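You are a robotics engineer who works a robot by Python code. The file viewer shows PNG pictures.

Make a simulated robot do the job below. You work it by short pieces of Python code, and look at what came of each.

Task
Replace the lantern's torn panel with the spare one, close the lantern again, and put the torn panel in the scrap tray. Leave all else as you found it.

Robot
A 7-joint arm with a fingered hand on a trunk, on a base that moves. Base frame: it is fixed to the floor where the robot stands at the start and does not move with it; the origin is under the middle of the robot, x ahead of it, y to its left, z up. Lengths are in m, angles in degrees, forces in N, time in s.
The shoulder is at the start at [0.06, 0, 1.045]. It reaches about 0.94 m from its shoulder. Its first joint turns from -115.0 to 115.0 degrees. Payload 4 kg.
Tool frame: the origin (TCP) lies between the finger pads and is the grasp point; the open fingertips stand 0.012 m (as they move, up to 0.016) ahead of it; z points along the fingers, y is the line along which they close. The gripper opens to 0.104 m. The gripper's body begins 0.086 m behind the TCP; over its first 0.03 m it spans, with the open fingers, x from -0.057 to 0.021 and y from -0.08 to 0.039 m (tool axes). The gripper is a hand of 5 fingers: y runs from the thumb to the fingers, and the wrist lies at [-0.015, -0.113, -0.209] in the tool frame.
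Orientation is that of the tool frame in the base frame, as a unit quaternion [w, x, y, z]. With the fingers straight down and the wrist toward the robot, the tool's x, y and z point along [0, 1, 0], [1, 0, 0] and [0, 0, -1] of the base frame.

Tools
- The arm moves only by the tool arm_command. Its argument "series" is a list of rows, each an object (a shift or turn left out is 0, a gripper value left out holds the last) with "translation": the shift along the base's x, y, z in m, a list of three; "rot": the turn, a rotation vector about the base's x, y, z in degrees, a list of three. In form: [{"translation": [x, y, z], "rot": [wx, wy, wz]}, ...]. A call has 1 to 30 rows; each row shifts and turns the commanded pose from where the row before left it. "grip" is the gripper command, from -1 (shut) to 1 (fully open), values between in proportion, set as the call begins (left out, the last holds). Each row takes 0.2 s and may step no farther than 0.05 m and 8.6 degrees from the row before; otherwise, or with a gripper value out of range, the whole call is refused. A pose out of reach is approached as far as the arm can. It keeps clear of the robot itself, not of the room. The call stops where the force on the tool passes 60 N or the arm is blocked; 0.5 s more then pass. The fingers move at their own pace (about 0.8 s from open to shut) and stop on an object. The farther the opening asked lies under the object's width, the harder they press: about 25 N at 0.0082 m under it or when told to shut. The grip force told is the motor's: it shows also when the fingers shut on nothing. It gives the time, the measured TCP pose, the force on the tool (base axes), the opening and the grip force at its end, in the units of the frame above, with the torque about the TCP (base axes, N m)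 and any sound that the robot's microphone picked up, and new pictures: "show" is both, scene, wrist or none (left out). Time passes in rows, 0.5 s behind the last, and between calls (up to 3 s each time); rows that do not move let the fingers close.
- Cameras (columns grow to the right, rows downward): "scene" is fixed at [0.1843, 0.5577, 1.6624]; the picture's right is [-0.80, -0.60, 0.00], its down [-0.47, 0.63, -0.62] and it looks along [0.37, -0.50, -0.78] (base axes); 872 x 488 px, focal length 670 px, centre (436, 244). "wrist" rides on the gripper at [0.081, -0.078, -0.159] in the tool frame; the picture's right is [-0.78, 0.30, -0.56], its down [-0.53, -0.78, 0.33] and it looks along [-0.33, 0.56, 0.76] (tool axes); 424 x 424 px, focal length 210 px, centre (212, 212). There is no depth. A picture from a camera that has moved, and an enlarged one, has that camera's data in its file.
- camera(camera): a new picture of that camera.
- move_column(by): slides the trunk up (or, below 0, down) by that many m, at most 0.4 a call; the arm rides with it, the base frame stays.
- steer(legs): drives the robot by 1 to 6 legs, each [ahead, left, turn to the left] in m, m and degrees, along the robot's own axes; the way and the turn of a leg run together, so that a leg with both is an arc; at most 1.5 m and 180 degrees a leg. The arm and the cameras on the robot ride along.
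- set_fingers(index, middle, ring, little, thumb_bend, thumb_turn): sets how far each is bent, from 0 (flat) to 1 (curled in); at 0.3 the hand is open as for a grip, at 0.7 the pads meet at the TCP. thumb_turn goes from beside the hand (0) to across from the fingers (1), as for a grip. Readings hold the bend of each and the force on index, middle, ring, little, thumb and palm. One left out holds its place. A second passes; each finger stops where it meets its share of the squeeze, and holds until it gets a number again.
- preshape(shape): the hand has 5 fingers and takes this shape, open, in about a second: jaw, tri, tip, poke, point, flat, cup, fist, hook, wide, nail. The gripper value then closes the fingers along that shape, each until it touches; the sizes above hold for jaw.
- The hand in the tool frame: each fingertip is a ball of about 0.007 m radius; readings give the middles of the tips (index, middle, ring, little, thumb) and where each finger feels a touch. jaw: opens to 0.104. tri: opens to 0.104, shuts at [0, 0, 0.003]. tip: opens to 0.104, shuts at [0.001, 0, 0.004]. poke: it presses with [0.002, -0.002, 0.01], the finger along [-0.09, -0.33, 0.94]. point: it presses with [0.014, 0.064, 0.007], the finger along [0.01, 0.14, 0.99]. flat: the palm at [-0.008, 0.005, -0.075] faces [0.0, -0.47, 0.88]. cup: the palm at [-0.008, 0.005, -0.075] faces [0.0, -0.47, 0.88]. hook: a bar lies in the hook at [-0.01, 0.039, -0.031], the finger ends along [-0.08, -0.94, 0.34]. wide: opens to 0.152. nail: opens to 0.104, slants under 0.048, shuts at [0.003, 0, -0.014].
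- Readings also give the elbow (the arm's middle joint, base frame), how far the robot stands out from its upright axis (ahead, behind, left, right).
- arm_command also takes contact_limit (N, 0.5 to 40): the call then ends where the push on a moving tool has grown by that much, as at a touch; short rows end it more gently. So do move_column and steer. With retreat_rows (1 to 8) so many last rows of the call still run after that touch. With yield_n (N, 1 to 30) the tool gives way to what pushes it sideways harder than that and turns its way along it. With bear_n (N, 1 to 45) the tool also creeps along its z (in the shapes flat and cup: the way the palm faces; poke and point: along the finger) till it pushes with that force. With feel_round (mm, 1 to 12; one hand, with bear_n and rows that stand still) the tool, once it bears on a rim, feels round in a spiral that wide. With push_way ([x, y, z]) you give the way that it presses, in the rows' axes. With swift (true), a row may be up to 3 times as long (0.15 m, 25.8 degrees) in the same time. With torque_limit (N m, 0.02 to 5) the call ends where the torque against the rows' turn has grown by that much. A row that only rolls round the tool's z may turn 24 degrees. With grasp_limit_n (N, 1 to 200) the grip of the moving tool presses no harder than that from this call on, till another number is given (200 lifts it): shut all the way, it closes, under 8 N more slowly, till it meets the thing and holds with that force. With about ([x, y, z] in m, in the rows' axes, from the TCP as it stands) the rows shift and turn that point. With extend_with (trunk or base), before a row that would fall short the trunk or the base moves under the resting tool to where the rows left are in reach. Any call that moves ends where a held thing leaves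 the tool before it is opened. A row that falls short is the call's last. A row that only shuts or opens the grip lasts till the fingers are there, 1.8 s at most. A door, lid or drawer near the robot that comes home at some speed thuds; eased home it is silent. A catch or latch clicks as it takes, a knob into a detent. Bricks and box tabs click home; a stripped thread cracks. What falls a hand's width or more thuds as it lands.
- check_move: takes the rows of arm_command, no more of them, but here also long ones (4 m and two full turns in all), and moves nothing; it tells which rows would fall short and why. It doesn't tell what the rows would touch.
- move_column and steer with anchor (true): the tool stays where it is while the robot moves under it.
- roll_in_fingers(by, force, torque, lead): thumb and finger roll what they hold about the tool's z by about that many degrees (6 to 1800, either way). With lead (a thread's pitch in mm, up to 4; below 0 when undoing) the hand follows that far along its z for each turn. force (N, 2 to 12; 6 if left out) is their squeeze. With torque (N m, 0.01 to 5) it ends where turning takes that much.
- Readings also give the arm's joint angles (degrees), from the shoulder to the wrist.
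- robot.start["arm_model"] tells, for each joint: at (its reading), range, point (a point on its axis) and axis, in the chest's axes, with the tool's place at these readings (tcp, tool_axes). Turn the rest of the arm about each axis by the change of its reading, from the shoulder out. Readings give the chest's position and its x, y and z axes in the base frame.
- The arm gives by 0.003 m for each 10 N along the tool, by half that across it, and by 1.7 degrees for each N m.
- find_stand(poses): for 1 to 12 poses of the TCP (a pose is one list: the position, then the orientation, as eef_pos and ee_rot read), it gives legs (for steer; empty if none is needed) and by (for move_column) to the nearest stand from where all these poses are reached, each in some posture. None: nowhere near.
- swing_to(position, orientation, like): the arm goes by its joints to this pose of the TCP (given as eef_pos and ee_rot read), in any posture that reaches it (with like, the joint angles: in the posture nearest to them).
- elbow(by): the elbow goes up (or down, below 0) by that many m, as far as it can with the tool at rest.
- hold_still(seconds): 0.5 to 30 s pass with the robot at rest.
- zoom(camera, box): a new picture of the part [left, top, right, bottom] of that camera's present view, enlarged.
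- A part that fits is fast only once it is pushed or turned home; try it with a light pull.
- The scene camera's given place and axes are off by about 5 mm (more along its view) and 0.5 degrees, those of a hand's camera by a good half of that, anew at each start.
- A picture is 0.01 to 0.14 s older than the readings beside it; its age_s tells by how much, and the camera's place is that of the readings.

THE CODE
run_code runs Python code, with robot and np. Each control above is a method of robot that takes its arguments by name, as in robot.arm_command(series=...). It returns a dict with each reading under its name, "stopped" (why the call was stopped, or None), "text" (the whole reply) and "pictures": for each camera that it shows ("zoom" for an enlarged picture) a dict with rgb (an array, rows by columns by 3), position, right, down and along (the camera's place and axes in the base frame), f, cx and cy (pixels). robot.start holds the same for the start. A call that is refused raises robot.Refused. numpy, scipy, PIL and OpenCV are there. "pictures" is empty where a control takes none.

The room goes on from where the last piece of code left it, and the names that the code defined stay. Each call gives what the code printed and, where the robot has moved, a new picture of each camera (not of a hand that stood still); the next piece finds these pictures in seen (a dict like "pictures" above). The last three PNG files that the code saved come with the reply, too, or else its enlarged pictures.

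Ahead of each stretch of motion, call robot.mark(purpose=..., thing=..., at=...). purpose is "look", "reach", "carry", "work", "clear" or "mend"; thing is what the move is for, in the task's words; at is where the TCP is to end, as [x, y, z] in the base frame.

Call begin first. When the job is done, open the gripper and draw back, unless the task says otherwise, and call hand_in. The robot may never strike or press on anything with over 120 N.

Request:
begin()

```text
The code runs in /workdir/runs/start0.
t: 0.0
eef_pos: [0.4609, -0.13, 1.0292]
ee_rot: [0.0, 0.707, 0.707, 0.0]
ft_force: [0.1, -0.4, 0.5]
ft_torque: [0.0, 0.0, -0.02]
finger_gap: 0.1035
grasp_force: 0.1
shape: jaw
bend: [0.3, 0.3, 0.3, 0.3, 0.3, 0.97]
finger forces: [0.0, 0.0, 0.0, 0.0, 0.1, 0.0]
fingertips: [[0.0061, 0.0578, 0.0027], [-0.0115, 0.0584, 0.0038], [-0.0282, 0.058, -0.0001], [-0.0428, 0.0574, -0.0186], [-0.0004, -0.0587, 0.0024]]
joint angles: [106.1, 20.0, 91.9, 115.0, -15.5, 30.5, -9.7]
elbow: [0.0255, -0.1161, 1.3741]
trunk travel left (down, up): [-0.625, 0.365]
robot x, y, heading: [-0.0006, 0.0013, -0.0]
stands out: [0.538, 0.276, 0.276, 0.276]
chest position: [0.0007, 0.0001, 1.0459]
chest axes: [[1.0, 0.0, -0.0006], [0.0, 1.0, 0.0], [0.0006, 0.0, 1.0]]
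at 0 s; pictures: scene, wrist
```

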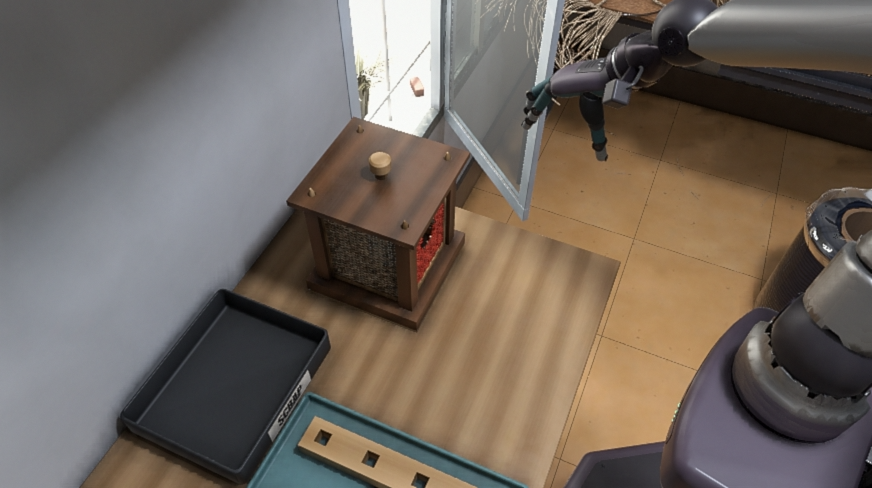

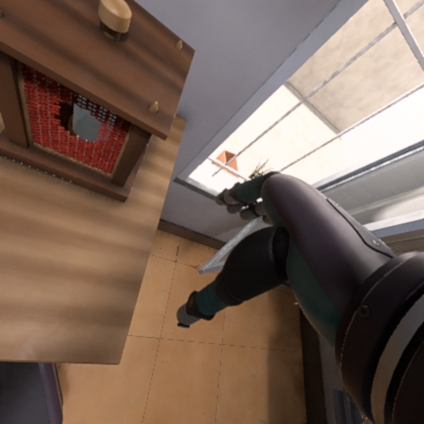

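```python
import numpy as np, json
from PIL import Image
s=robot.start
print(s.keys())
print(s['arm_model'])
for k,v in s['pictures'].items():
    print(k,{a:b for a,b in v.items() if a!='rgb'})
r=robot.zoom(camera='scene',box=[270,100,490,340]); Image.fromarray(r['pictures']['zoom']['rgb']).save('z1.png'); print(r['pictures']['zoom']['rgb'].shape)
r=robot.zoom(camera='scene',box=[230,360,550,488]); Image.fromarray(r['pictures']['zoom']['rgb']).save('z2.png')
r=robot.zoom(camera='wrist',box=[0,0,212,212]); Image.fromarray(r['pictures']['zoom']['rgb']).save('z3.png')
```

```text
dict_keys(['stopped', 'text', 't', 'eef_pos', 'ee_rot', 'ft_force', 'ft_torque', 'finger_gap', 'grasp_force', 'shape', 'bend', 'finger forces', 'fingertips', 'joint angles', 'elbow', 'trunk travel left (down, up)', 'robot x, y, heading', 'stands out', 'chest position', 'chest axes', 'pictures', 'arm_model'])
{'at': [106.12, 20.05, 91.85, 115.03, -15.47, 30.48, -9.74], 'range': [[-112.0, 112.0], [-18.0, 155.0], [-147.0, 147.0], [2.0, 152.0], [-164.0, 164.0], [-115.0, 115.0], [-172.0, 172.0]], 'point': [[0.0594, 0.0, -0.0999], [0.0594, 0.0, 0.0001], [0.0493, -0.0346, 0.0988], [0.0258, -0.1153, 0.3289], [0.1287, -0.1249, 0.2856], [0.3472, -0.1452, 0.1935], [0.3894, -0.1452, 0.1376]], 'axis': [[0.0006, 0.0, -1.0], [0.9607, -0.2777, 0.0006], [-0.0958, -0.3293, 0.9393], [0.2294, 0.911, 0.3428], [0.9181, -0.0857, -0.3869], [0.1349, 0.9856, 0.102], [0.6023, 0.0001, -0.7983]], 'slides': [False, False, False, False, False, False, False], 'tcp': [0.4608, -0.1302, -0.0156], 'tool_axes': [[-0.0001, 1.0, 0.0], [1.0, 0.0001, 0.0006], [0.0006, 0.0, -1.0]]}
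scene {'position': array([0.1843, 0.5577, 1.6624]), 'right': array([-0.8011, -0.5985,  0.    ]), 'down': array([-0.4679,  0.6264, -0.6234]), 'along': array([ 0.3731, -0.4994, -0.7819]), 'f': 670.4, 'cx': 436.0, 'cy': 244.0, 'age_s': 0.071}
wrist {'position': array([ 0.3839, -0.05  ,  1.1878]), 'right': array([ 0.2966, -0.7761,  0.5566]), 'down': array([-0.7768, -0.535 , -0.332 ]), 'along': array([ 0.5555, -0.3339, -0.7616]), 'f': 209.7, 'cx': 212.0, 'cy': 212.0, 'age_s': 0.075}
(488, 872, 3)
at 0 s; pictures: z1.png, z2.png, z3.png
```

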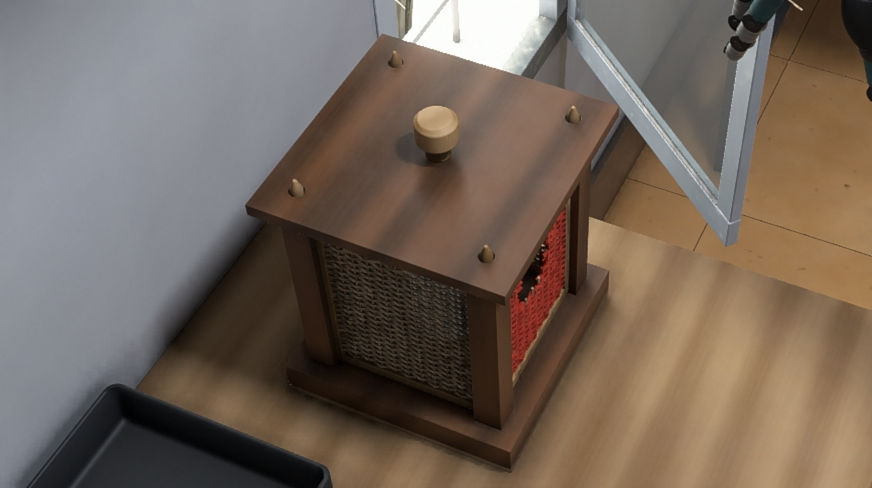

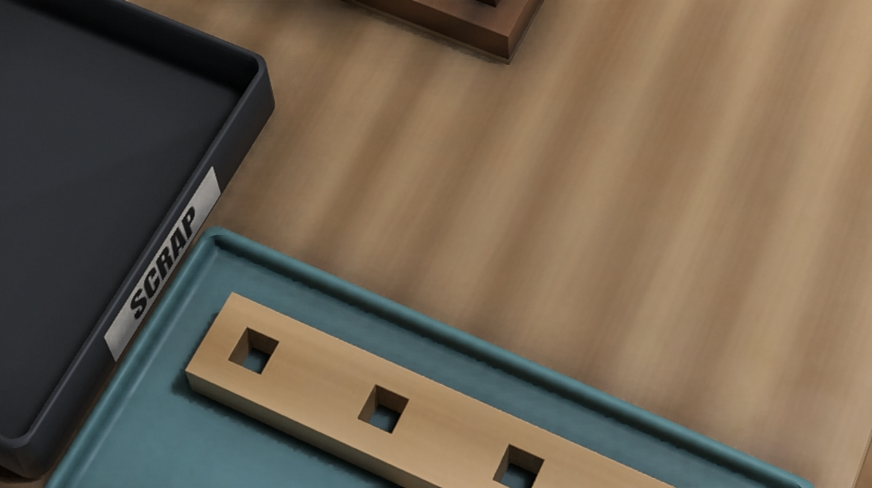

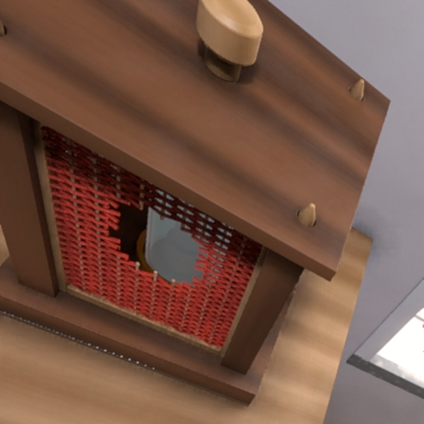

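```python
import numpy as np
from scipy.spatial.transform import Rotation as Rot
from PIL import Image, ImageDraw
def ray(c,u,v):
    d=np.array(c['along'])+np.array(c['right'])*(u-c['cx'])/c['f']+np.array(c['down'])*(v-c['cy'])/c['f']
    return np.array(c['position']),d/np.linalg.norm(d)
def onz(c,u,v,z):
    p,d=ray(c,u,v); return p+d*(z-p[2])/d[2]
def tri(*obs):
    A=np.zeros((3,3));b=np.zeros(3)
    for c,u,v in obs:
        p,d=ray(c,u,v);M=np.eye(3)-np.outer(d,d);A+=M;b+=M@p
    x=np.linalg.solve(A,b)
    e=[np.linalg.norm(np.cross(x-ray(*o)[0],ray(*o)[1])) for o in obs]
    return x,np.round(e,4)
def proj(c,P):
    q=np.array(P)-np.array(c['position'])
    z=q@c['along']
    return np.array([c['cx']+c['f']*(q@c['right'])/z,c['cy']+c['f']*(q@c['down'])/z])
def zoom(cam,box,name=None):
    r=robot.zoom(camera=cam,box=box); z=r['pictures']['zoom']
    if name: Image.fromarray(z['rgb']).save(name)
    return z
np.set_printoptions(precision=4,suppress=True)
zs=zoom('scene',[270,100,490,340]); zw=zoom('wrist',[0,0,212,212])
print({a:b for a,b in zs.items() if a!='rgb'})
print({a:b for a,b in zw.items() if a!='rgb'})
pairs={'pin near -y':((574,107),(311,204)),'pin far -y':((395,52),(361,79)),'lid corner near -y':((619,103),(336,269)),'lid corner far -y':((382,35),(390,99)),'base corner near -y top':((609,271),(254,394))}
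for k,(a,b) in pairs.items():
    print(k,tri((zs,*a),(zw,*b)))
S0=robot.start['pictures']['scene'];W0=robot.start['pictures']['wrist']
print('table corner',tri((S0,620,262),(W0,120,363)))
```

```text
{'position': array([0.1843, 0.5577, 1.6624]), 'right': array([-0.8011, -0.5985,  0.    ]), 'down': array([-0.4679,  0.6264, -0.6234]), 'along': array([ 0.3731, -0.4994, -0.7819]), 'f': 1363.1, 'cx': 549.9, 'cy': 292.8, 'age_s': 0.071}
{'position': array([ 0.3839, -0.05  ,  1.1878]), 'right': array([ 0.2966, -0.7761,  0.5566]), 'down': array([-0.7768, -0.535 , -0.332 ]), 'along': array([ 0.5555, -0.3339, -0.7616]), 'f': 419.3, 'cx': 424.0, 'cy': 424.0, 'age_s': 0.075}
pin near -y (array([ 0.5903, -0.01  ,  1.0062]), array([0.0076, 0.0076]))
pin far -y (array([0.7255, 0.0211, 1.0092]), array([0.0088, 0.0088]))
lid corner near -y (array([ 0.5733, -0.041 ,  0.9952]), array([0.007, 0.007]))
lid corner far -y (array([0.7553, 0.0024, 0.9982]), array([0.0099, 0.0099]))
base corner near -y top (array([ 0.5758, -0.042 ,  0.8004]), array([0.0049, 0.0049]))
table corner (array([ 0.3408, -0.1793,  0.7557]), array([0.0039, 0.0039]))
at 0 s; pictures: 005_zoom.png, 006_zoom.png
```

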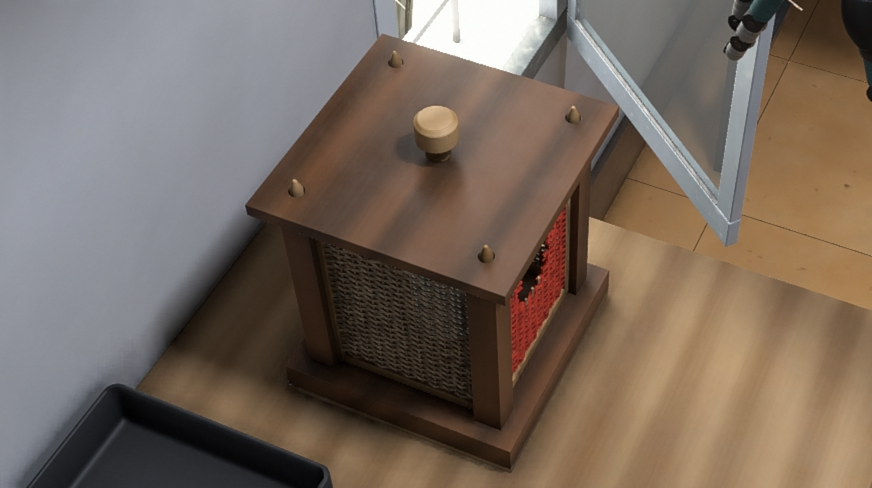

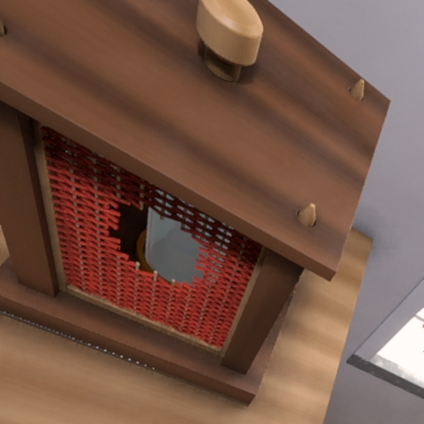

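```python
for n,p in {'lidA':(619,103),'lidB':(382,35),'lidC':(246,206),'lidD':(504,296),'pin1':(574,118),'pin2':(395,63),'pin3':(296,191),'pin4':(486,257)}.items():
    print(n,onz(zs,*p,0.995))
for z in (0.76,0.77,0.78):
  print(z)
  for n,p in {'table c':(620,262),'table front':(545,487),'table back1':(235,290),'table back2':(80,487),'scrap1':(222,290),'scrap2':(328,332),'scrap3':(245,478),'scrap4':(118,420),'teal1':(310,393),'teal2':(528,486),'teal3':(250,486),'bar1':(315,417),'bar2':(298,446),'h1':(323,437),'h2':(371,458),'h3':(421,480),'base':(416,331),'base2':(306,288)}.items():
    print('  ',n,onz(S0,*p,z))
for p in [(0,0),(872,0),(872,488),(0,488),(436,488)]: print(p,onz(S0,*p,0.77))
```

```text
lidA [ 0.5661 -0.0347  0.995 ]
lidB [0.7474 0.0108 0.995 ]
lidC [0.7072 0.1928 0.995 ]
lidD [0.5242 0.1507 0.995 ]
pin1 [ 0.5826 -0.0035  0.995 ]
pin2 [0.7198 0.0282 0.995 ]
pin3 [0.6901 0.1632 0.995 ]
pin4 [0.553  0.1324 0.995 ]
0.76
   table c [ 0.3432 -0.1732  0.76  ]
   table front [0.2499 0.2267 0.76  ]
   table back1 [0.8203 0.2546 0.76  ]
   table back2 [0.7474 0.5984 0.76  ]
   scrap1 [0.8373 0.2673 0.76  ]
   scrap2 [0.6448 0.2226 0.76  ]
   scrap3 [0.5798 0.4582 0.76  ]
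   scrap4 [0.7858 0.509  0.76  ]
   teal1 [0.5957 0.3149 0.76  ]
   teal2 [0.2688 0.2392 0.76  ]
   teal3 [0.5665 0.4616 0.76  ]
   bar1 [0.5642 0.3378 0.76  ]
   bar2 [0.5538 0.3833 0.76  ]
   h1 [0.5348 0.3529 0.76  ]
   h2 [0.4616 0.3356 0.76  ]
   h3 [0.3882 0.3184 0.76  ]
   base [0.536  0.1391 0.76  ]
   base2 [0.7302 0.1824 0.76  ]
0.77
   table c [ 0.3415 -0.1651  0.77  ]
   table front [0.2492 0.2304 0.77  ]
   table back1 [0.8132 0.258  0.77  ]
   table back2 [0.7412 0.598  0.77  ]
   scrap1 [0.83   0.2705 0.77  ]
   scrap2 [0.6397 0.2263 0.77  ]
   scrap3 [0.5754 0.4593 0.77  ]
   scrap4 [0.7791 0.5095 0.77  ]
   teal1 [0.5912 0.3176 0.77  ]
   teal2 [0.2678 0.2427 0.77  ]
   teal3 [0.5623 0.4627 0.77  ]
   bar1 [0.56   0.3402 0.77  ]
   bar2 [0.5497 0.3852 0.77  ]
   h1 [0.5309 0.3552 0.77  ]
   h2 [0.4585 0.3381 0.77  ]
   h3 [0.386  0.3211 0.77  ]
   base [0.5321 0.1437 0.77  ]
   base2 [0.7241 0.1865 0.77  ]
0.78
   table c [ 0.3397 -0.157   0.78  ]
   table front [0.2484 0.2341 0.78  ]
   table back1 [0.8062 0.2613 0.78  ]
   table back2 [0.7349 0.5975 0.78  ]
   scrap1 [0.8228 0.2738 0.78  ]
   scrap2 [0.6346 0.23   0.78  ]
   scrap3 [0.571  0.4604 0.78  ]
   scrap4 [0.7725 0.5101 0.78  ]
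   teal1 [0.5866 0.3202 0.78  ]
   teal2 [0.2669 0.2462 0.78  ]
   teal3 [0.558  0.4637 0.78  ]
   bar1 [0.5558 0.3427 0.78  ]
   bar2 [0.5456 0.3871 0.78  ]
   h1 [0.5271 0.3574 0.78  ]
   h2 [0.4554 0.3405 0.78  ]
   h3 [0.3837 0.3237 0.78  ]
   base [0.5282 0.1484 0.78  ]
   base2 [0.7181 0.1907 0.78  ]
(0, 0) [1.8958 0.014  0.77  ]
(872, 0) [ 0.2203 -1.2377  0.77  ]
(872, 488) [-0.0972 -0.0267  0.77  ]
(0, 488) [0.8246 0.6619 0.77  ]
(436, 488) [0.3637 0.3176 0.77  ]
at 0 s; pictures: none, as the robot has not moved
```

```python
zk=zoom('scene',[307,120,453,202],'a.png')
zf=zoom('scene',[490,80,636,170],'b.png')
zwk=zoom('wrist',[80,0,160,80],'c.png')
def Rq(q): return Rot.from_quat([q[1],q[2],q[3],q[0]]).as_matrix()
st=robot.start
R=Rq(st['ee_rot']);P=np.array(st['eef_pos'])
for t in st['fingertips']:
    w=P+R@np.array(t); print(w,proj(zf,w),proj(W0,w))
```

```text
[ 0.5187 -0.1239  1.0265] [276.3889 182.8732] [219.1243 201.0394]
[ 0.5193 -0.1415  1.0254] [308.6027 150.3416] [230.9922 209.8894]
[ 0.5189 -0.1582  1.0293] [344.0148 106.9768] [244.3765 217.1024]
[ 0.5183 -0.1728  1.0478] [383.1122  24.5712] [266.0029 219.3358]
[ 0.4022 -0.1304  1.0268] [682.9236 350.0161] [183.3798 320.0503]
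at 0 s; pictures: a.png, b.png, c.png
```

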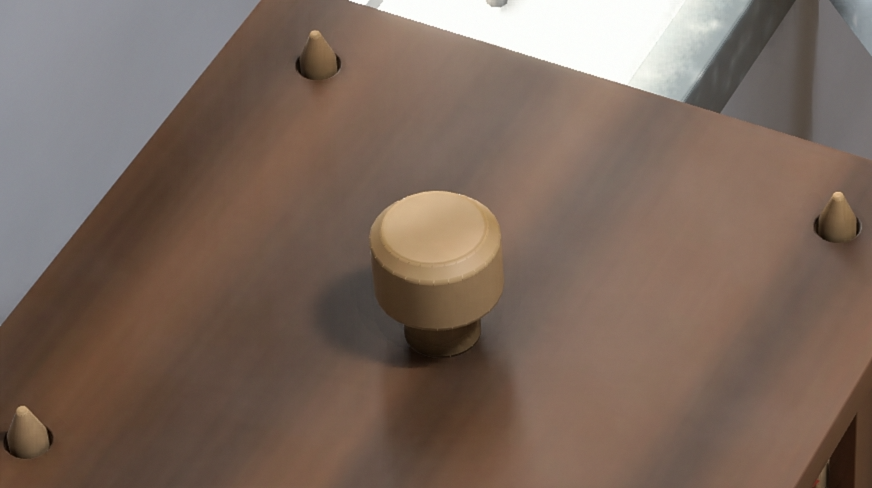

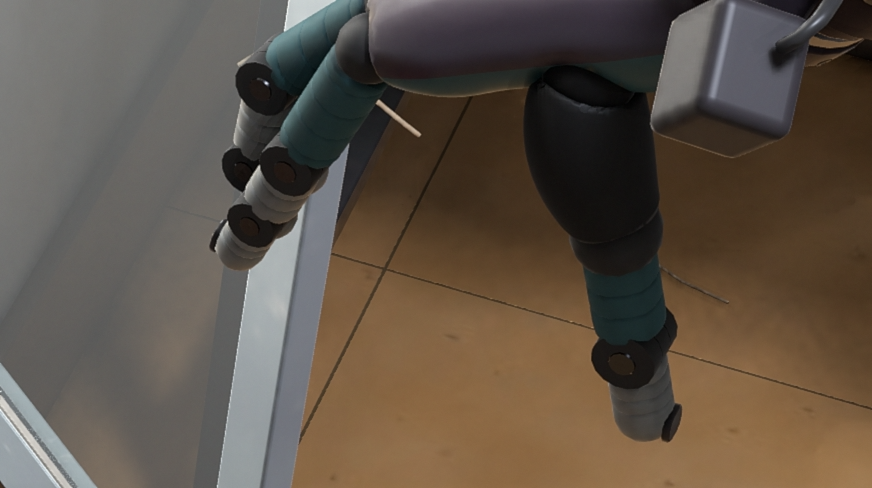

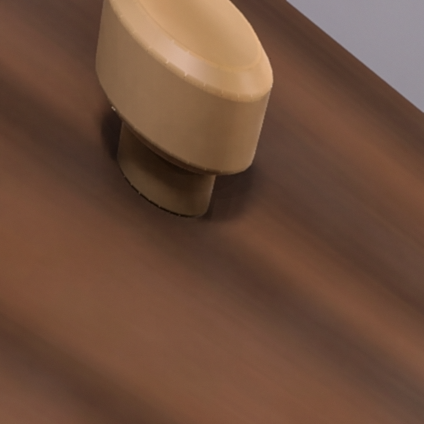

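```python
zw1=zoom('wrist',[130,30,210,150],'a.png')
zw2=zoom('wrist',[160,170,260,340],'b.png')
zs2=zoom('scene',[380,140,526,260],'c.png')
for z in (zw1,zw2,zs2,zk,zf): print(z['f'],z['cx'],z['cy'])
for t in st['fingertips']:
    w=P+R@np.array(t); print(proj(zw2,w))
```

```text
740.8 360.4 643.1
522.9 217.0 104.8
2726.2 366.9 422.9
3989.6 769.3 738.0
3635.0 -252.6 889.2
[234.765   77.4691]
[264.3582  99.537 ]
[297.7329 117.5232]
[351.6596 123.0922]
[145.6338 374.2302]
at 0 s; pictures: a.png, b.png, c.png
```

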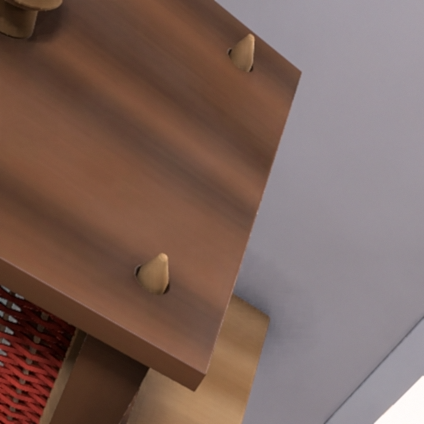

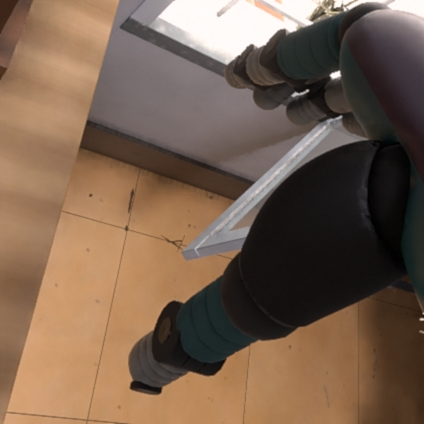

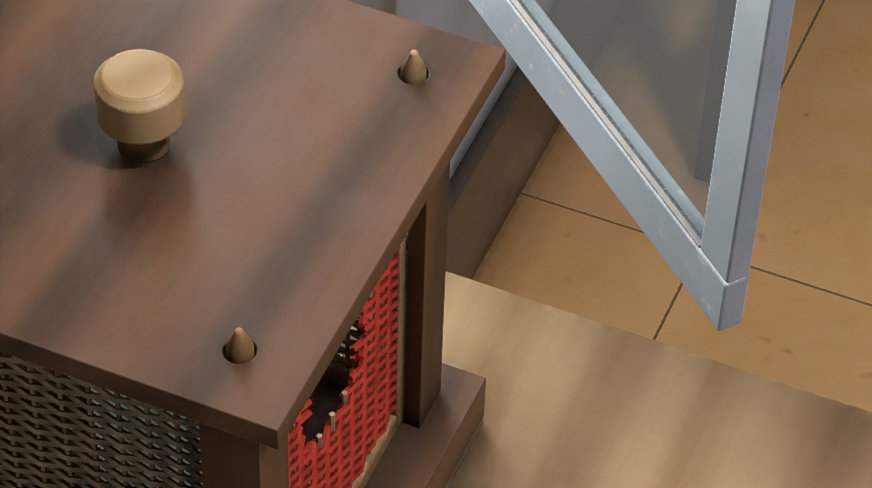

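```python
from scipy.optimize import least_squares
def cam_only(c): return {k:(np.array(v) if k in('position','right','down','along') else v) for k,v in c.items() if k!='rgb'}
def corr(c,d):
    M=np.array([c['right'],c['down'],c['along']]).T
    M2=M@Rot.from_rotvec(d[3:]).as_matrix()
    o=dict(c); o['position']=np.array(c['position'])+M@d[:3]; o['right'],o['down'],o['along']=M2.T
    return o
names=['cx','cy','yaw','zl','hl','hp','ph','kh','hb','zb','zt','tl']
x0=dict(cx=.636,cy=.08,yaw=.235,zl=.995,hl=.093,hp=.07,ph=.012,kh=.035,hb=.093,zb=.8,zt=.775,tl=.012)
SG={'A':(-1,-1),'B':(1,-1),'C':(1,1),'D':(-1,1)}
def LP(m,u,v,z):
    c,s=np.cos(m['yaw']),np.sin(m['yaw']); return np.array([m['cx']+c*u-s*v,m['cy']+s*u+c*v,z])
def mp(m,n):
    if n=='knobtop': return LP(m,0,0,m['zl']+m['kh'])
    if n=='knobbase': return LP(m,0,0,m['zl'])
    k,c=n[:-1],n[-1]; a,b=SG[c]
    h,z={'lid':(m['hl'],m['zl']),'lidb':(m['hl'],m['zl']-m['tl']),'pin':(m['hp'],m['zl']+m['ph']),'hole':(m['hp'],m['zl']),'base':(m['hb'],m['zb']),'baseb':(m['hb'],m['zt'])}[k]
    return LP(m,a*h,b*h,z)
OBS=[]  # (kind, cam, name or xyz, u, v, sigma px)
def add(kind,c,d,sig=1.5):
    for n,p in d.items(): OBS.append((kind,cam_only(c),n,p[0],p[1],sig))
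add('s',zk,{'pinB':(315,33),'pinA':(838,195),'pinC':(22,409),'knobtop':(434,227),'knobbase':(442,327),'holeB':(318,65),'holeA':(837,227),'holeC':(29,440)},2)
add('s',zs2,{'lidA':(505,48),'pinD':(238,329),'lidD':(277,432),'baseA':(485,378),'holeD':(240,351),'lidbD':(277,448)},2)
add('s',zs,{'lidB':(382,35),'lidC':(246,206),'baseD':(510,452),'basebD':(511,470),'baseC':(286,367),'basebC':(288,386)},1.5)
add('w',zw1,{'pinA':(163,255),'pinB':(251,36),'lidA':(206,374),'lidbA':(194,391),'lidB':(301,71),'holeA':(153,279)},1.5)
add('w',zw,{'baseA':(254,394),'basebA':(249,404)},1.5)
ft=[P+R@np.array(t) for t in st['fingertips']]
OBS+= [('s',cam_only(zf),ft[0],241,245,4),('s',cam_only(zf),ft[4],643,414,4),('w',cam_only(zw2),ft[0],240,73,3),('w',cam_only(zw2),ft[4],149,365,3)]
FREE={'tc':np.array([.34,-.17,.77])}
add('s',S0,{'tc':(620,262)},1);add('w',W0,{'tc':(120,363)},1)
def fit(verbose=True):
    global M,DS,DW,FREE
    fk=list(FREE)
    def unpack(x):
        return dict(zip(names,x[12:12+len(names)])),x[:6],x[6:12],{k:x[12+len(names)+3*i:15+len(names)+3*i] for i,k in enumerate(fk)}
    def res(x):
        m,ds,dw,fr=unpack(x); r=[]
        for kind,c,n,u,v,sg in OBS:
            Pt=n if not isinstance(n,str) else (fr[n] if n in fr else mp(m,n))
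            r+=list((proj(corr(c,ds if kind=='s' else dw),Pt)-[u,v])/sg)
        r+=list(ds/np.array([.005,.005,.008,.009,.009,.009]))+list(dw/np.array([.003,.003,.004,.005,.005,.005]))
        r.append((fr['tc'][2]-m['zt'])/.001)
        return np.array(r)
    x=np.r_[np.zeros(12),[x0[n] for n in names],np.concatenate([FREE[k] for k in fk])]
    s=least_squares(res,x,x_scale=0.01,loss='soft_l1',f_scale=2)
    M,DS,DW,FREE=unpack(s.x)
    sd=np.sqrt(np.diag(np.linalg.inv(s.jac.T@s.jac)))
    if verbose:
        print({k:(round(float(v),4),round(float(e),4)) for (k,v),e in zip(M.items(),sd[12:])}); print('DS',DS[:3],np.degrees(DS[3:]));print('DW',DW[:3],np.degrees(DW[3:]));print(FREE)
        r=s.fun
        print([(o[0],o[2] if isinstance(o[2],str) else 'tip',np.round(r[2*i:2*i+2],1).tolist()) for i,o in enumerate(OBS) if np.abs(r[2*i:2*i+2]).max()>1.5])
fit()
```

```text
{'cx': (0.6344, 0.0021), 'cy': (0.0682, 0.0015), 'yaw': (0.2187, 0.0041), 'zl': (1.0093, 0.002), 'hl': (0.0941, 0.0007), 'hp': (0.0695, 0.0006), 'ph': (0.0102, 0.0004), 'kh': (0.0329, 0.0007), 'hb': (0.0939, 0.0008), 'zb': (0.8298, 0.0032), 'zt': (0.8044, 0.0035), 'tl': (0.0093, 0.0007)}
DS [ 0.0016 -0.006  -0.0014] [0.5968 0.4035 0.0317]
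DW [-0.0014  0.0025 -0.0015] [ 0.0193 -0.0132 -0.1406]
{'tc': array([ 0.3389, -0.1659,  0.804 ])}
[('s', 'knobbase', [0.2, 1.9]), ('s', 'tc', [-0.1, -1.6])]
at 0 s; pictures: none, as the robot has not moved
```

```python
from scipy.interpolate import CubicSpline, PchipInterpolator
from scipy.spatial.transform import Slerp, RotationSpline
R0=np.array([[0,1,0],[1,0,0],[0,0,-1.]])
def Rz(a): return Rot.from_euler('z',a,degrees=True).as_matrix()
def Ry(a): return Rot.from_euler('y',a,degrees=True).as_matrix()
def Rx(a): return Rot.from_euler('x',a,degrees=True).as_matrix()
def ori(yaw,tilt=0): return Rz(yaw)@Ry(tilt)@R0
def quat(Rm):
    q=Rot.from_matrix(Rm).as_quat(); return [float(q[3]),float(q[0]),float(q[1]),float(q[2])]
LAST=robot.start
def pose(r=None):
    r=r or LAST; return np.array(r['eef_pos']),Rq(r['ee_rot'])
def plan(way,start=None,v=0.035,w=6.5,ease=True):
    p0,Ra=start or pose()
    ps=[p0]+[np.array(a[0],float) for a in way]; Rs=[Ra]
    for a in way: Rs.append(a[1] if a[1] is not None else Rs[-1])
    t=[0]
    for i in range(1,len(ps)):
        t.append(t[-1]+max(np.linalg.norm(ps[i]-ps[i-1])/v,np.degrees(Rot.from_matrix(Rs[i]@Rs[i-1].T).magnitude())/w,1e-3))
    t=np.array(t); fp=PchipInterpolator(t,np.array(ps)) if len(t)>2 else (lambda s: ps[0]+np.outer(s/t[-1],ps[1]-ps[0]))
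    fr=Slerp(t,Rot.from_matrix(Rs))
    n=max(1,int(np.ceil(t[-1]))+(1 if ease else 0))
    while True:
        wt=np.ones(n)
        if ease and n>=3: wt[0]=wt[-1]=.5
        s=np.clip(np.r_[0,np.cumsum(wt)]/wt.sum()*t[-1],0,t[-1])
        Pp=fp(s);Rr=fr(s)
        rows=[{'translation':(Pp[i+1]-Pp[i]).tolist(),'rot':np.degrees((Rr[i+1]*Rr[i].inv()).as_rotvec()).tolist()} for i in range(n)]
        if max(np.linalg.norm(r['translation']) for r in rows)<0.049 and max(np.linalg.norm(r['rot']) for r in rows)<8.5: return rows
        n+=1
def rep(r):
    p,Rm=pose(r)
    y=Rm[:,1]; 
    print('t',r['t'],'stopped',r['stopped'],'pos',p,'z',Rm[:,2],'y',y,'yaw',round(np.degrees(np.arctan2(-Rm[0,0],Rm[1,0])),2))
    print('  F',r['ft_force'],'T',r['ft_torque'],'gap',r['finger_gap'],'gf',r['grasp_force'],'ff',r['finger forces'],'J',r['joint angles'])
    ex=[l for l in r['text'].split('\n') if not any(l.startswith(k) for k in ('t:','eef_pos','ee_rot','ft_','finger_gap','grasp_force','shape','bend','finger forces','fingertips','joint angles','elbow','trunk travel','robot x','stands out','chest'))]
    if ex: print('  ',ex)
def cmd(rows,**k):
    global LAST
    r=robot.arm_command(series=rows,**k); LAST=r; rep(r); return r
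def wcam(p,Rm):
    Mt=R.T@np.array([W0['right'],W0['down'],W0['along']]).T; pt=R.T@(np.array(W0['position'])-P)
    Mw=Rm@Mt
    return dict(position=p+Rm@pt,right=Mw[:,0],down=Mw[:,1],along=Mw[:,2],f=W0['f'],cx=212,cy=212)
for yaw in (45,60,75,90):
    c=wcam(np.array([.634,.068,1.10]),ori(yaw))
    print(yaw,[np.round(proj(c,q)).tolist() for q in ([.57,.32,.81],[.27,.25,.81],[.52,.58,.81],[.22,.5,.81],[.37,.45,.81],[.37,.45,.98])])
rows=plan([([.50,-.075,1.095],ori(25)),([.6344,.0682,1.11],ori(77.5))])
print(len(rows)); print(robot.check_move(series=rows)['text'])
rows2=plan([([.50,-.075,1.095],ori(25)),([.6344,.0682,1.11],ori(77.5)),([.6344,.0682,1.03],ori(77.5)),([.6344,.0682,1.1],ori(77.5)),([.425,.03,1.08],ori(77.5)),([.425,.03,.835],ori(77.5))],v=.045,w=8)
print(len(rows2)); print(robot.check_move(series=rows2)['text'])
```

```text
45 [[59.0, 166.0], [-288.0, 237.0], [-0.0, 50.0], [-388.0, 22.0], [-128.0, 90.0], [-266.0, -67.0]]
60 [[96.0, 161.0], [-178.0, 159.0], [77.0, 64.0], [-165.0, 7.0], [-25.0, 76.0], [-68.0, -41.0]]
75 [[129.0, 164.0], [-80.0, 118.0], [135.0, 84.0], [-27.0, 17.0], [52.0, 79.0], [50.0, -8.0]]
90 [[157.0, 173.0], [1.0, 102.0], [180.0, 108.0], [66.0, 38.0], [112.0, 92.0], [128.0, 25.0]]
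13
every row is in reach
fingertips at the last pose, as now bent (base frame): [[0.641, 0.126, 1.107], [0.658, 0.123, 1.106], [0.675, 0.12, 1.11], [0.689, 0.114, 1.129], [0.622, 0.01, 1.108]]
33
Traceback (most recent call last):
  File "code7", line 52, in <module>
    print(len(rows2)); print(robot.check_move(series=rows2)['text'])
                             ~~~~~~~~~~~~~~~~^^^^^^^^^^^^^^
Refused: the rows must be a list of 1 to 30 entries
at 0 s; pictures: scene, wrist
```

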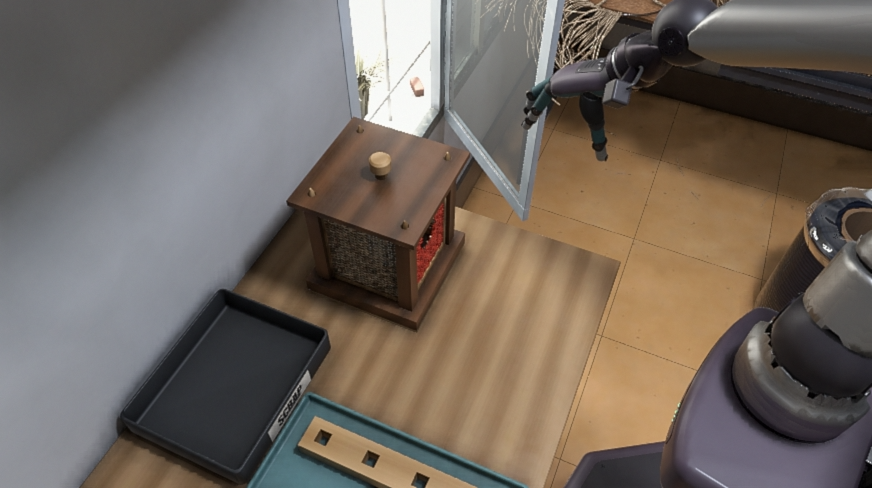

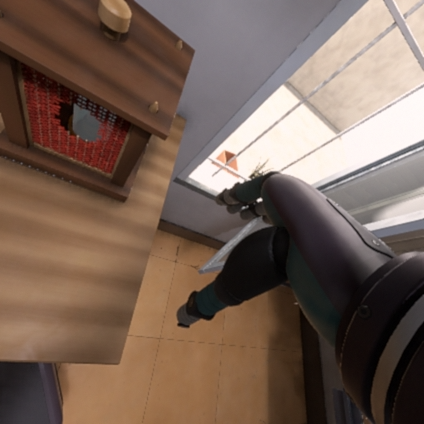

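```python
def cs(c): return corr(c,DS)
def cw(c): return corr(c,DW)
print('sash corner',tri((cs(S0),527,218),(cw(W0),199,271)))
def longrows(way,start=None):
    p,Rm=start or pose(); rows=[]
    for q,Rn in way:
        Rn=Rm if Rn is None else Rn
        rows.append({'translation':(np.array(q)-p).tolist(),'rot':np.degrees(Rot.from_matrix(Rn@Rm.T).as_rotvec()).tolist()}); p,Rm=np.array(q,float),Rn
    return rows
def chk(way,start=None):
    t=robot.check_move(series=longrows(way,start))['text']; print(t); return t
YAW=np.degrees(M['yaw'])
U=np.array([np.cos(M['yaw']),np.sin(M['yaw']),0]);V=np.array([-U[1],U[0],0])
def uv(p): return np.array([p@U,p@V,p[2]])
def xy(u,v,z): return u*U+v*V+np.array([0,0,z])
zt=M['zt']
for n,p,z in [('table c',(620,262),zt),('table front',(545,487),zt),('table back1',(235,290),zt),('table back2',(80,487),zt),('scrap1',(222,290),zt+.03),('scrap2',(328,332),zt+.03),('scrap3',(240,472),zt+.03),('scrap4',(118,418),zt+.03),('teal1',(310,393),zt+.01),('teal2',(528,486),zt+.01)]:
    print(n,uv(onz(cs(S0),*p,z)))
print('lantern',uv(LP(M,0,0,zt)))
for yaw in (77.5,90):
    chk([([.50,-.075,1.095],ori(25)),([.6344,.0682,1.11],ori(yaw)),([.6344,.0682,1.03],None),([.6344,.0682,1.1],None),(xy(.42,-.07,1.08),None),(xy(.42,-.07,.835),None)])
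```

```text
sash corner (array([ 0.6063, -0.3618,  0.5511]), array([0.0025, 0.0025]))
table c [ 0.2938 -0.232   0.8044]
table front [0.2916 0.1663 0.8044]
table back1 [0.8322 0.0705 0.8044]
table back2 [0.8348 0.4087 0.8044]
scrap1 [0.8317 0.0935 0.8344]
scrap2 [0.6484 0.0926 0.8344]
scrap3 [0.647  0.3159 0.8344]
scrap4 [0.835  0.3211 0.8344]
teal1 [0.6303 0.179  0.8144]
teal2 [0.3118 0.1777 0.8144]
lantern [ 0.6341 -0.0711  0.8044]
every row is in reach
fingertips at the last pose, as now bent (base frame): [[0.432, 0.08, 0.832], [0.449, 0.078, 0.831], [0.466, 0.074, 0.835], [0.48, 0.069, 0.854], [0.413, -0.035, 0.833]]
every row is in reach
fingertips at the last pose, as now bent (base frame): [[0.42, 0.081, 0.832], [0.437, 0.082, 0.831], [0.454, 0.082, 0.835], [0.469, 0.08, 0.854], [0.426, -0.036, 0.833]]
at 0 s; pictures: scene, wrist
```

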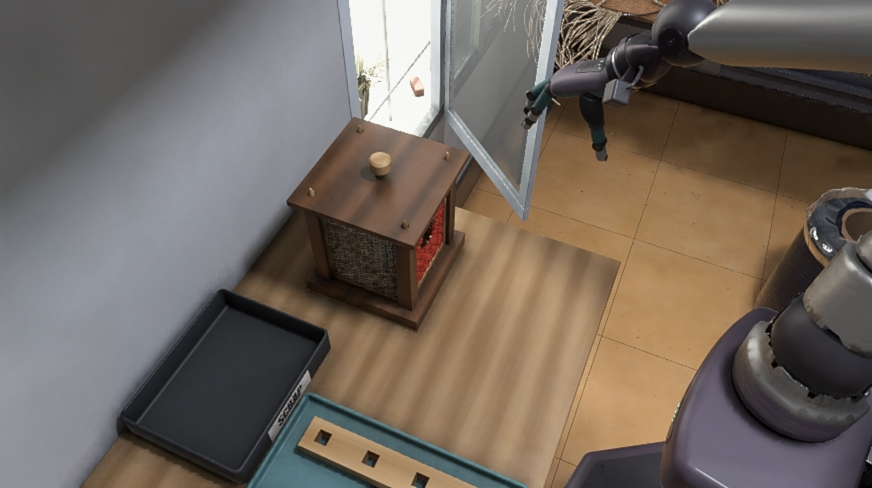

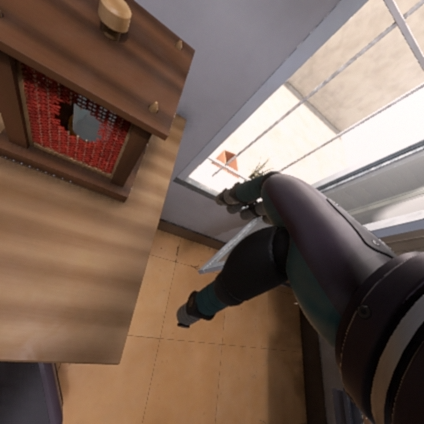

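```python
robot.mark(purpose='reach',thing="lantern's lid (knob)",at=[.6324,.0682,1.031])
rows=plan([([.50,-.075,1.092],ori(32)),([.6324,.0682,1.10],ori(90))],w=7.5)
r=cmd(rows,grip=0.4,show='both')
r1=r
```

```text
t 4.0 stopped None pos [0.6336 0.0669 1.0999] z [-0.006  0.004 -1.   ] y [0.004 1.    0.004] yaw 89.77
  F [0.1, 0.5, -0.4] T [-0.01, -0.01, 0.04] gap 0.0759 gf 0.0 ff [0.1, 0.1, 0.1, 0.1, 0.0, 0.0] J [29.3, 59.5, 80.4, 45.5, -26.3, 91.7, -67.3]
   ["joints allow a turn about the tool's z of: [190.0, -20.0]"]
at 4 s; pictures: scene, wrist
```

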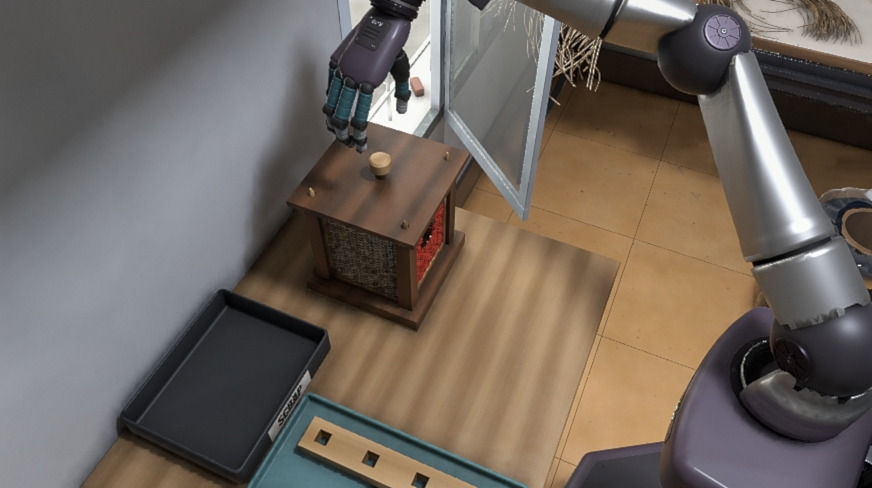

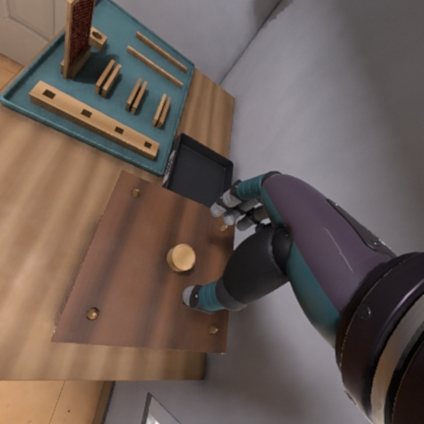

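```python
W1=seen['wrist'];S1=seen['scene']
print(cam_only(W1)); print(r1['text'])
z1a=zoom('wrist',[30,0,140,110],'a.png')
z1b=zoom('wrist',[40,160,250,370],'b.png')
z1c=zoom('wrist',[0,0,200,200],'c.png')
```

```text
{'position': array([ 0.5525, -0.011 ,  1.2597]), 'right': array([0.7799, 0.2916, 0.5539]), 'down': array([ 0.5299, -0.7785, -0.3364]), 'along': array([ 0.3331,  0.5558, -0.7616]), 'f': 209.7, 'cx': 212.0, 'cy': 212.0, 'age_s': 0.096}
t: 4.0
eef_pos: [0.6336, 0.0669, 1.0999]
ee_rot: [-0.003, 0.002, 1.0, 0.002]
ft_force: [0.1, 0.5, -0.4]
ft_torque: [-0.01, -0.01, 0.04]
finger_gap: 0.0759
grasp_force: 0.0
shape: jaw
bend: [0.42, 0.42, 0.42, 0.43, 0.41, 0.99]
finger forces: [0.1, 0.1, 0.1, 0.1, 0.0, 0.0]
fingertips: [[0.0058, 0.0439, 0.0036], [-0.0111, 0.0435, 0.0043], [-0.0269, 0.0437, -0.0002], [-0.0415, 0.0446, -0.0129], [-0.0003, -0.0435, 0.0031]]
joint angles: [29.3, 59.5, 80.4, 45.5, -26.3, 91.7, -67.3]
elbow: [0.3224, -0.1488, 1.2209]
joints allow a turn about the tool's z of: [190.0, -20.0]
trunk travel left (down, up): [-0.625, 0.365]
robot x, y, heading: [-0.0006, 0.0013, -0.0]
stands out: [0.699, 0.276, 0.276, 0.276]
chest position: [0.0021, 0.0008, 1.0453]
chest axes: [[1.0, 0.0, -0.002], [0.0, 1.0, -0.0002], [0.002, 0.0002, 1.0]]
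at 4 s; pictures: a.png, b.png, c.png
```

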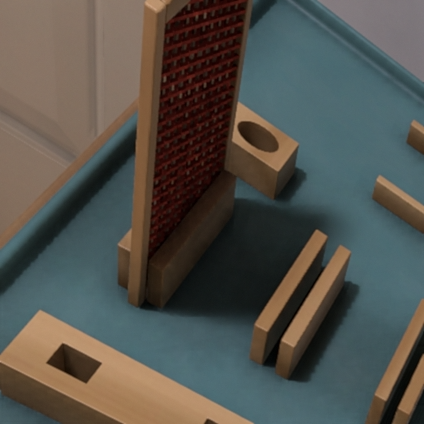

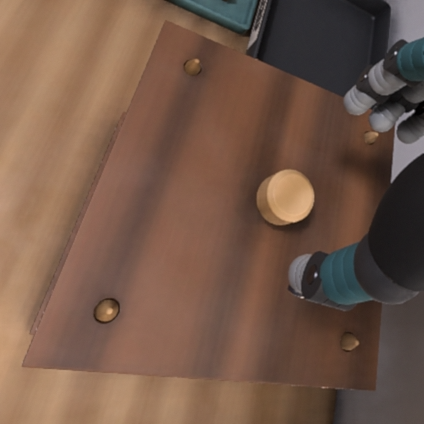

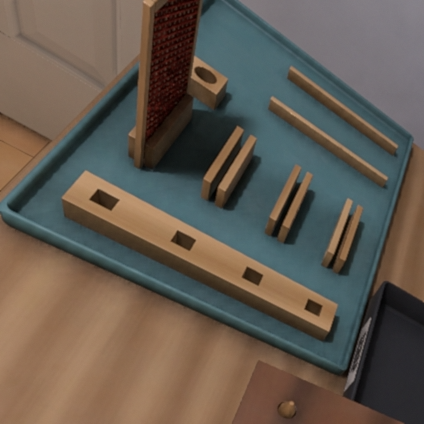

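```python
za=zoom('wrist',[40,290,120,370],'a.png')
zb=zoom('wrist',[160,220,240,300],'b.png')
zc=zoom('scene',[307,80,453,170],'c.png')
p,Rm=pose(r1)
ft1=[p+Rm@np.array(t) for t in r1['fingertips']]
for w in ft1: print(proj(cs(zc),w),proj(cw(zb),w),proj(cw(z1b),w))
for n in ['pinA','holeA','lidA','baseA']: print(n,proj(cw(za),mp(M,n)))
for n in ['knobtop']: print(n,proj(cw(zb),mp(M,n)))
for n in ['pinB','pinC','pinD','lidB','lidD','baseD']: print(n,proj(cw(z1b),mp(M,n)))
```

```text
[322.8595 365.8955] [303.3094 -54.3033] [357.8566 100.4652]
[268.8314 337.417 ] [364.7552  -6.4247] [381.2658 118.7056]
[215.0893 295.6712] [436.5481  26.8405] [408.617  131.3788]
[159.1871 230.3889] [532.8871  42.9829] [445.3196 137.5287]
[540.6092 157.8593] [174.2849 401.3866] [308.7016 274.0711]
pinA [273.817 145.144]
holeA [267.1525 142.4434]
lidA [ 39.9957 293.932 ]
baseA [ 68.4093 198.1766]
knobtop [125.7828 202.1253]
pinB [354.5923 347.1407]
pinC [374.7906 136.3316]
pinD [193.0036  63.7097]
lidB [373.3789 394.911 ]
lidD [161.1963  22.4735]
baseD [119.8578 114.0747]
at 4 s; pictures: a.png, b.png, c.png
```

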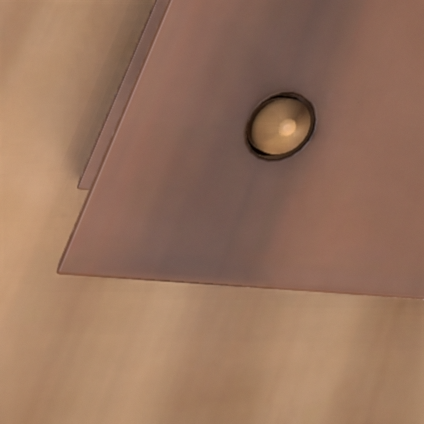

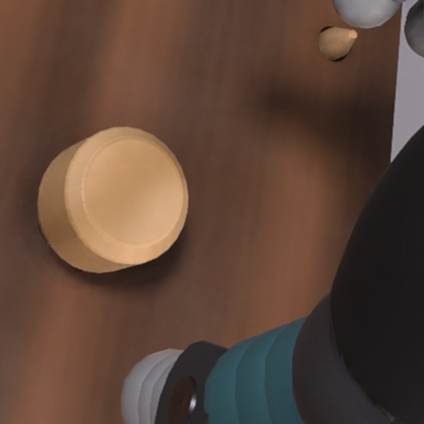

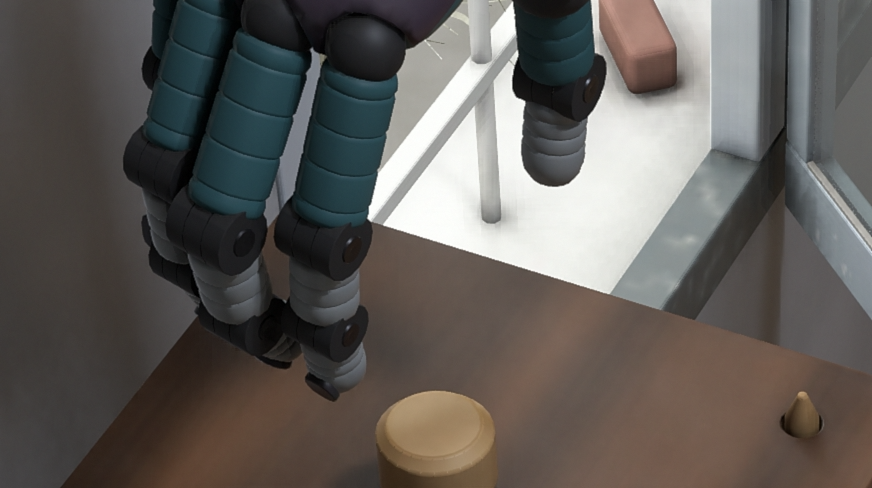

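```python
add('w',za,{'pinA':(287,128),'holeA':(280,126),'lidA':(57,273),'baseA':(78,188)},2)
add('w',zb,{'knobtop':(133,191),'pinC':(354,35),'holeC':(335,43)},2)
add('w',z1b,{'pinB':(357,343),'lidB':(376,390),'lidD':(166,20),'pinD':(197,61),'holeD':(192,67),'baseD':(123,112)},1.2)
OBS+= [('s',cam_only(zc),ft1[0],338,367,4),('s',cam_only(zc),ft1[4],553,157,4),('w',cam_only(zb),ft1[4],168,396,6)]
fit()
```

```text
{'cx': (0.6352, 0.0007), 'cy': (0.0708, 0.0005), 'yaw': (0.221, 0.0025), 'zl': (1.0097, 0.001), 'hl': (0.095, 0.0003), 'hp': (0.0702, 0.0002), 'ph': (0.0102, 0.0003), 'kh': (0.033, 0.0006), 'hb': (0.0949, 0.0004), 'zb': (0.8283, 0.0019), 'zt': (0.8027, 0.0023), 'tl': (0.0094, 0.0007)}
DS [ 0.0009 -0.0047 -0.0111] [ 0.5669  0.3582 -0.0839]
DW [-0.0006  0.0026 -0.004 ] [ 0.1578 -0.1581 -0.3491]
{'tc': array([ 0.3375, -0.1667,  0.8023])}
[('s', 'knobbase', [0.3, 1.8]), ('s', 'tc', [-0.1, -1.8])]
at 4 s; pictures: none, as the robot has not moved
```

```python
YAW=np.degrees(M['yaw'])
U=np.array([np.cos(M['yaw']),np.sin(M['yaw']),0]);V=np.array([-U[1],U[0],0])
KG=np.array([.6332,.0708,1.0345])
robot.mark(purpose='reach',thing="lantern's lid (knob)",at=KG.tolist())
r=cmd(plan([(KG,ori(90))],v=.022))
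r=cmd([{}],grip=-1,grasp_limit_n=20,show='both')
print(r['text'])
rg=r
zoom('scene',[307,100,453,190],'a.png');zoom('wrist',[150,170,290,330],'b.png');
```

```text
t 5.4 stopped None pos [0.6329 0.07   1.0346] z [ 0.006 -0.002 -1.   ] y [-0.008  1.    -0.002] yaw 90.46
  F [0.5, -0.2, -0.2] T [-0.03, -0.02, 0.0] gap 0.0759 gf 0.1 ff [0.1, 0.0, 0.0, 0.0, 0.0, 0.1] J [33.2, 63.5, 80.0, 55.6, -28.5, 82.8, -68.7]
   ["joints allow a turn about the tool's z of: [210.0, -30.0]"]
t 8.5 stopped None pos [0.6326 0.0705 1.0347] z [ 0.006  0.    -1.   ] y [-0.008  1.    -0.   ] yaw 90.46
  F [0.3, 0.3, 0.2] T [0.07, -0.02, 0.04] gap 0.0193 gf 19.7 ff [11.3, 7.0, 0.0, 0.1, 17.2, 0.0] J [33.2, 63.5, 80.1, 55.7, -28.5, 82.8, -68.7]
   ['mean force: [-0.21, 0.27, 0.13]', 'touch: [[0.0039, 0.011, 0.0043], [-0.009, 0.0123, 0.0038], -, -, [-0.0003, -0.0165, 0.0034]]', "joints allow a turn about the tool's z of: [210.0, -30.0]"]
t: 8.5
eef_pos: [0.6326, 0.0705, 1.0347]
ee_rot: [0.003, -0.004, 1.0, 0.0]
ft_force: [0.3, 0.3, 0.2]
mean force: [-0.21, 0.27, 0.13]
ft_torque: [0.07, -0.02, 0.04]
finger_gap: 0.0193
grasp_force: 19.7
shape: jaw
bend: [0.63, 0.63, 0.68, 0.46, 0.59, 1.0]
finger forces: [11.3, 7.0, 0.0, 0.1, 17.2, 0.0]
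fingertips: [[0.0063, 0.0154, 0.0036], [-0.0115, 0.0158, 0.0042], [-0.0271, 0.009, 0.0011], [-0.0428, 0.0406, -0.0115], [0.0008, -0.0206, 0.0039]]
touch: [[0.0039, 0.011, 0.0043], [-0.009, 0.0123, 0.0038], -, -, [-0.0003, -0.0165, 0.0034]]
joint angles: [33.2, 63.5, 80.1, 55.7, -28.5, 82.8, -68.7]
elbow: [0.3218, -0.1709, 1.2014]
joints allow a turn about the tool's z of: [210.0, -30.0]
trunk travel left (down, up): [-0.625, 0.365]
robot x, y, heading: [-0.0006, 0.0013, -0.0]
stands out: [0.697, 0.276, 0.276, 0.276]
chest position: [0.0031, 0.0001, 1.0454]
chest axes: [[1.0, 0.0, -0.0021], [0.0, 1.0, -0.0002], [0.0021, 0.0002, 1.0]]
at 8 s; pictures: scene, wrist, a.png, b.png
```

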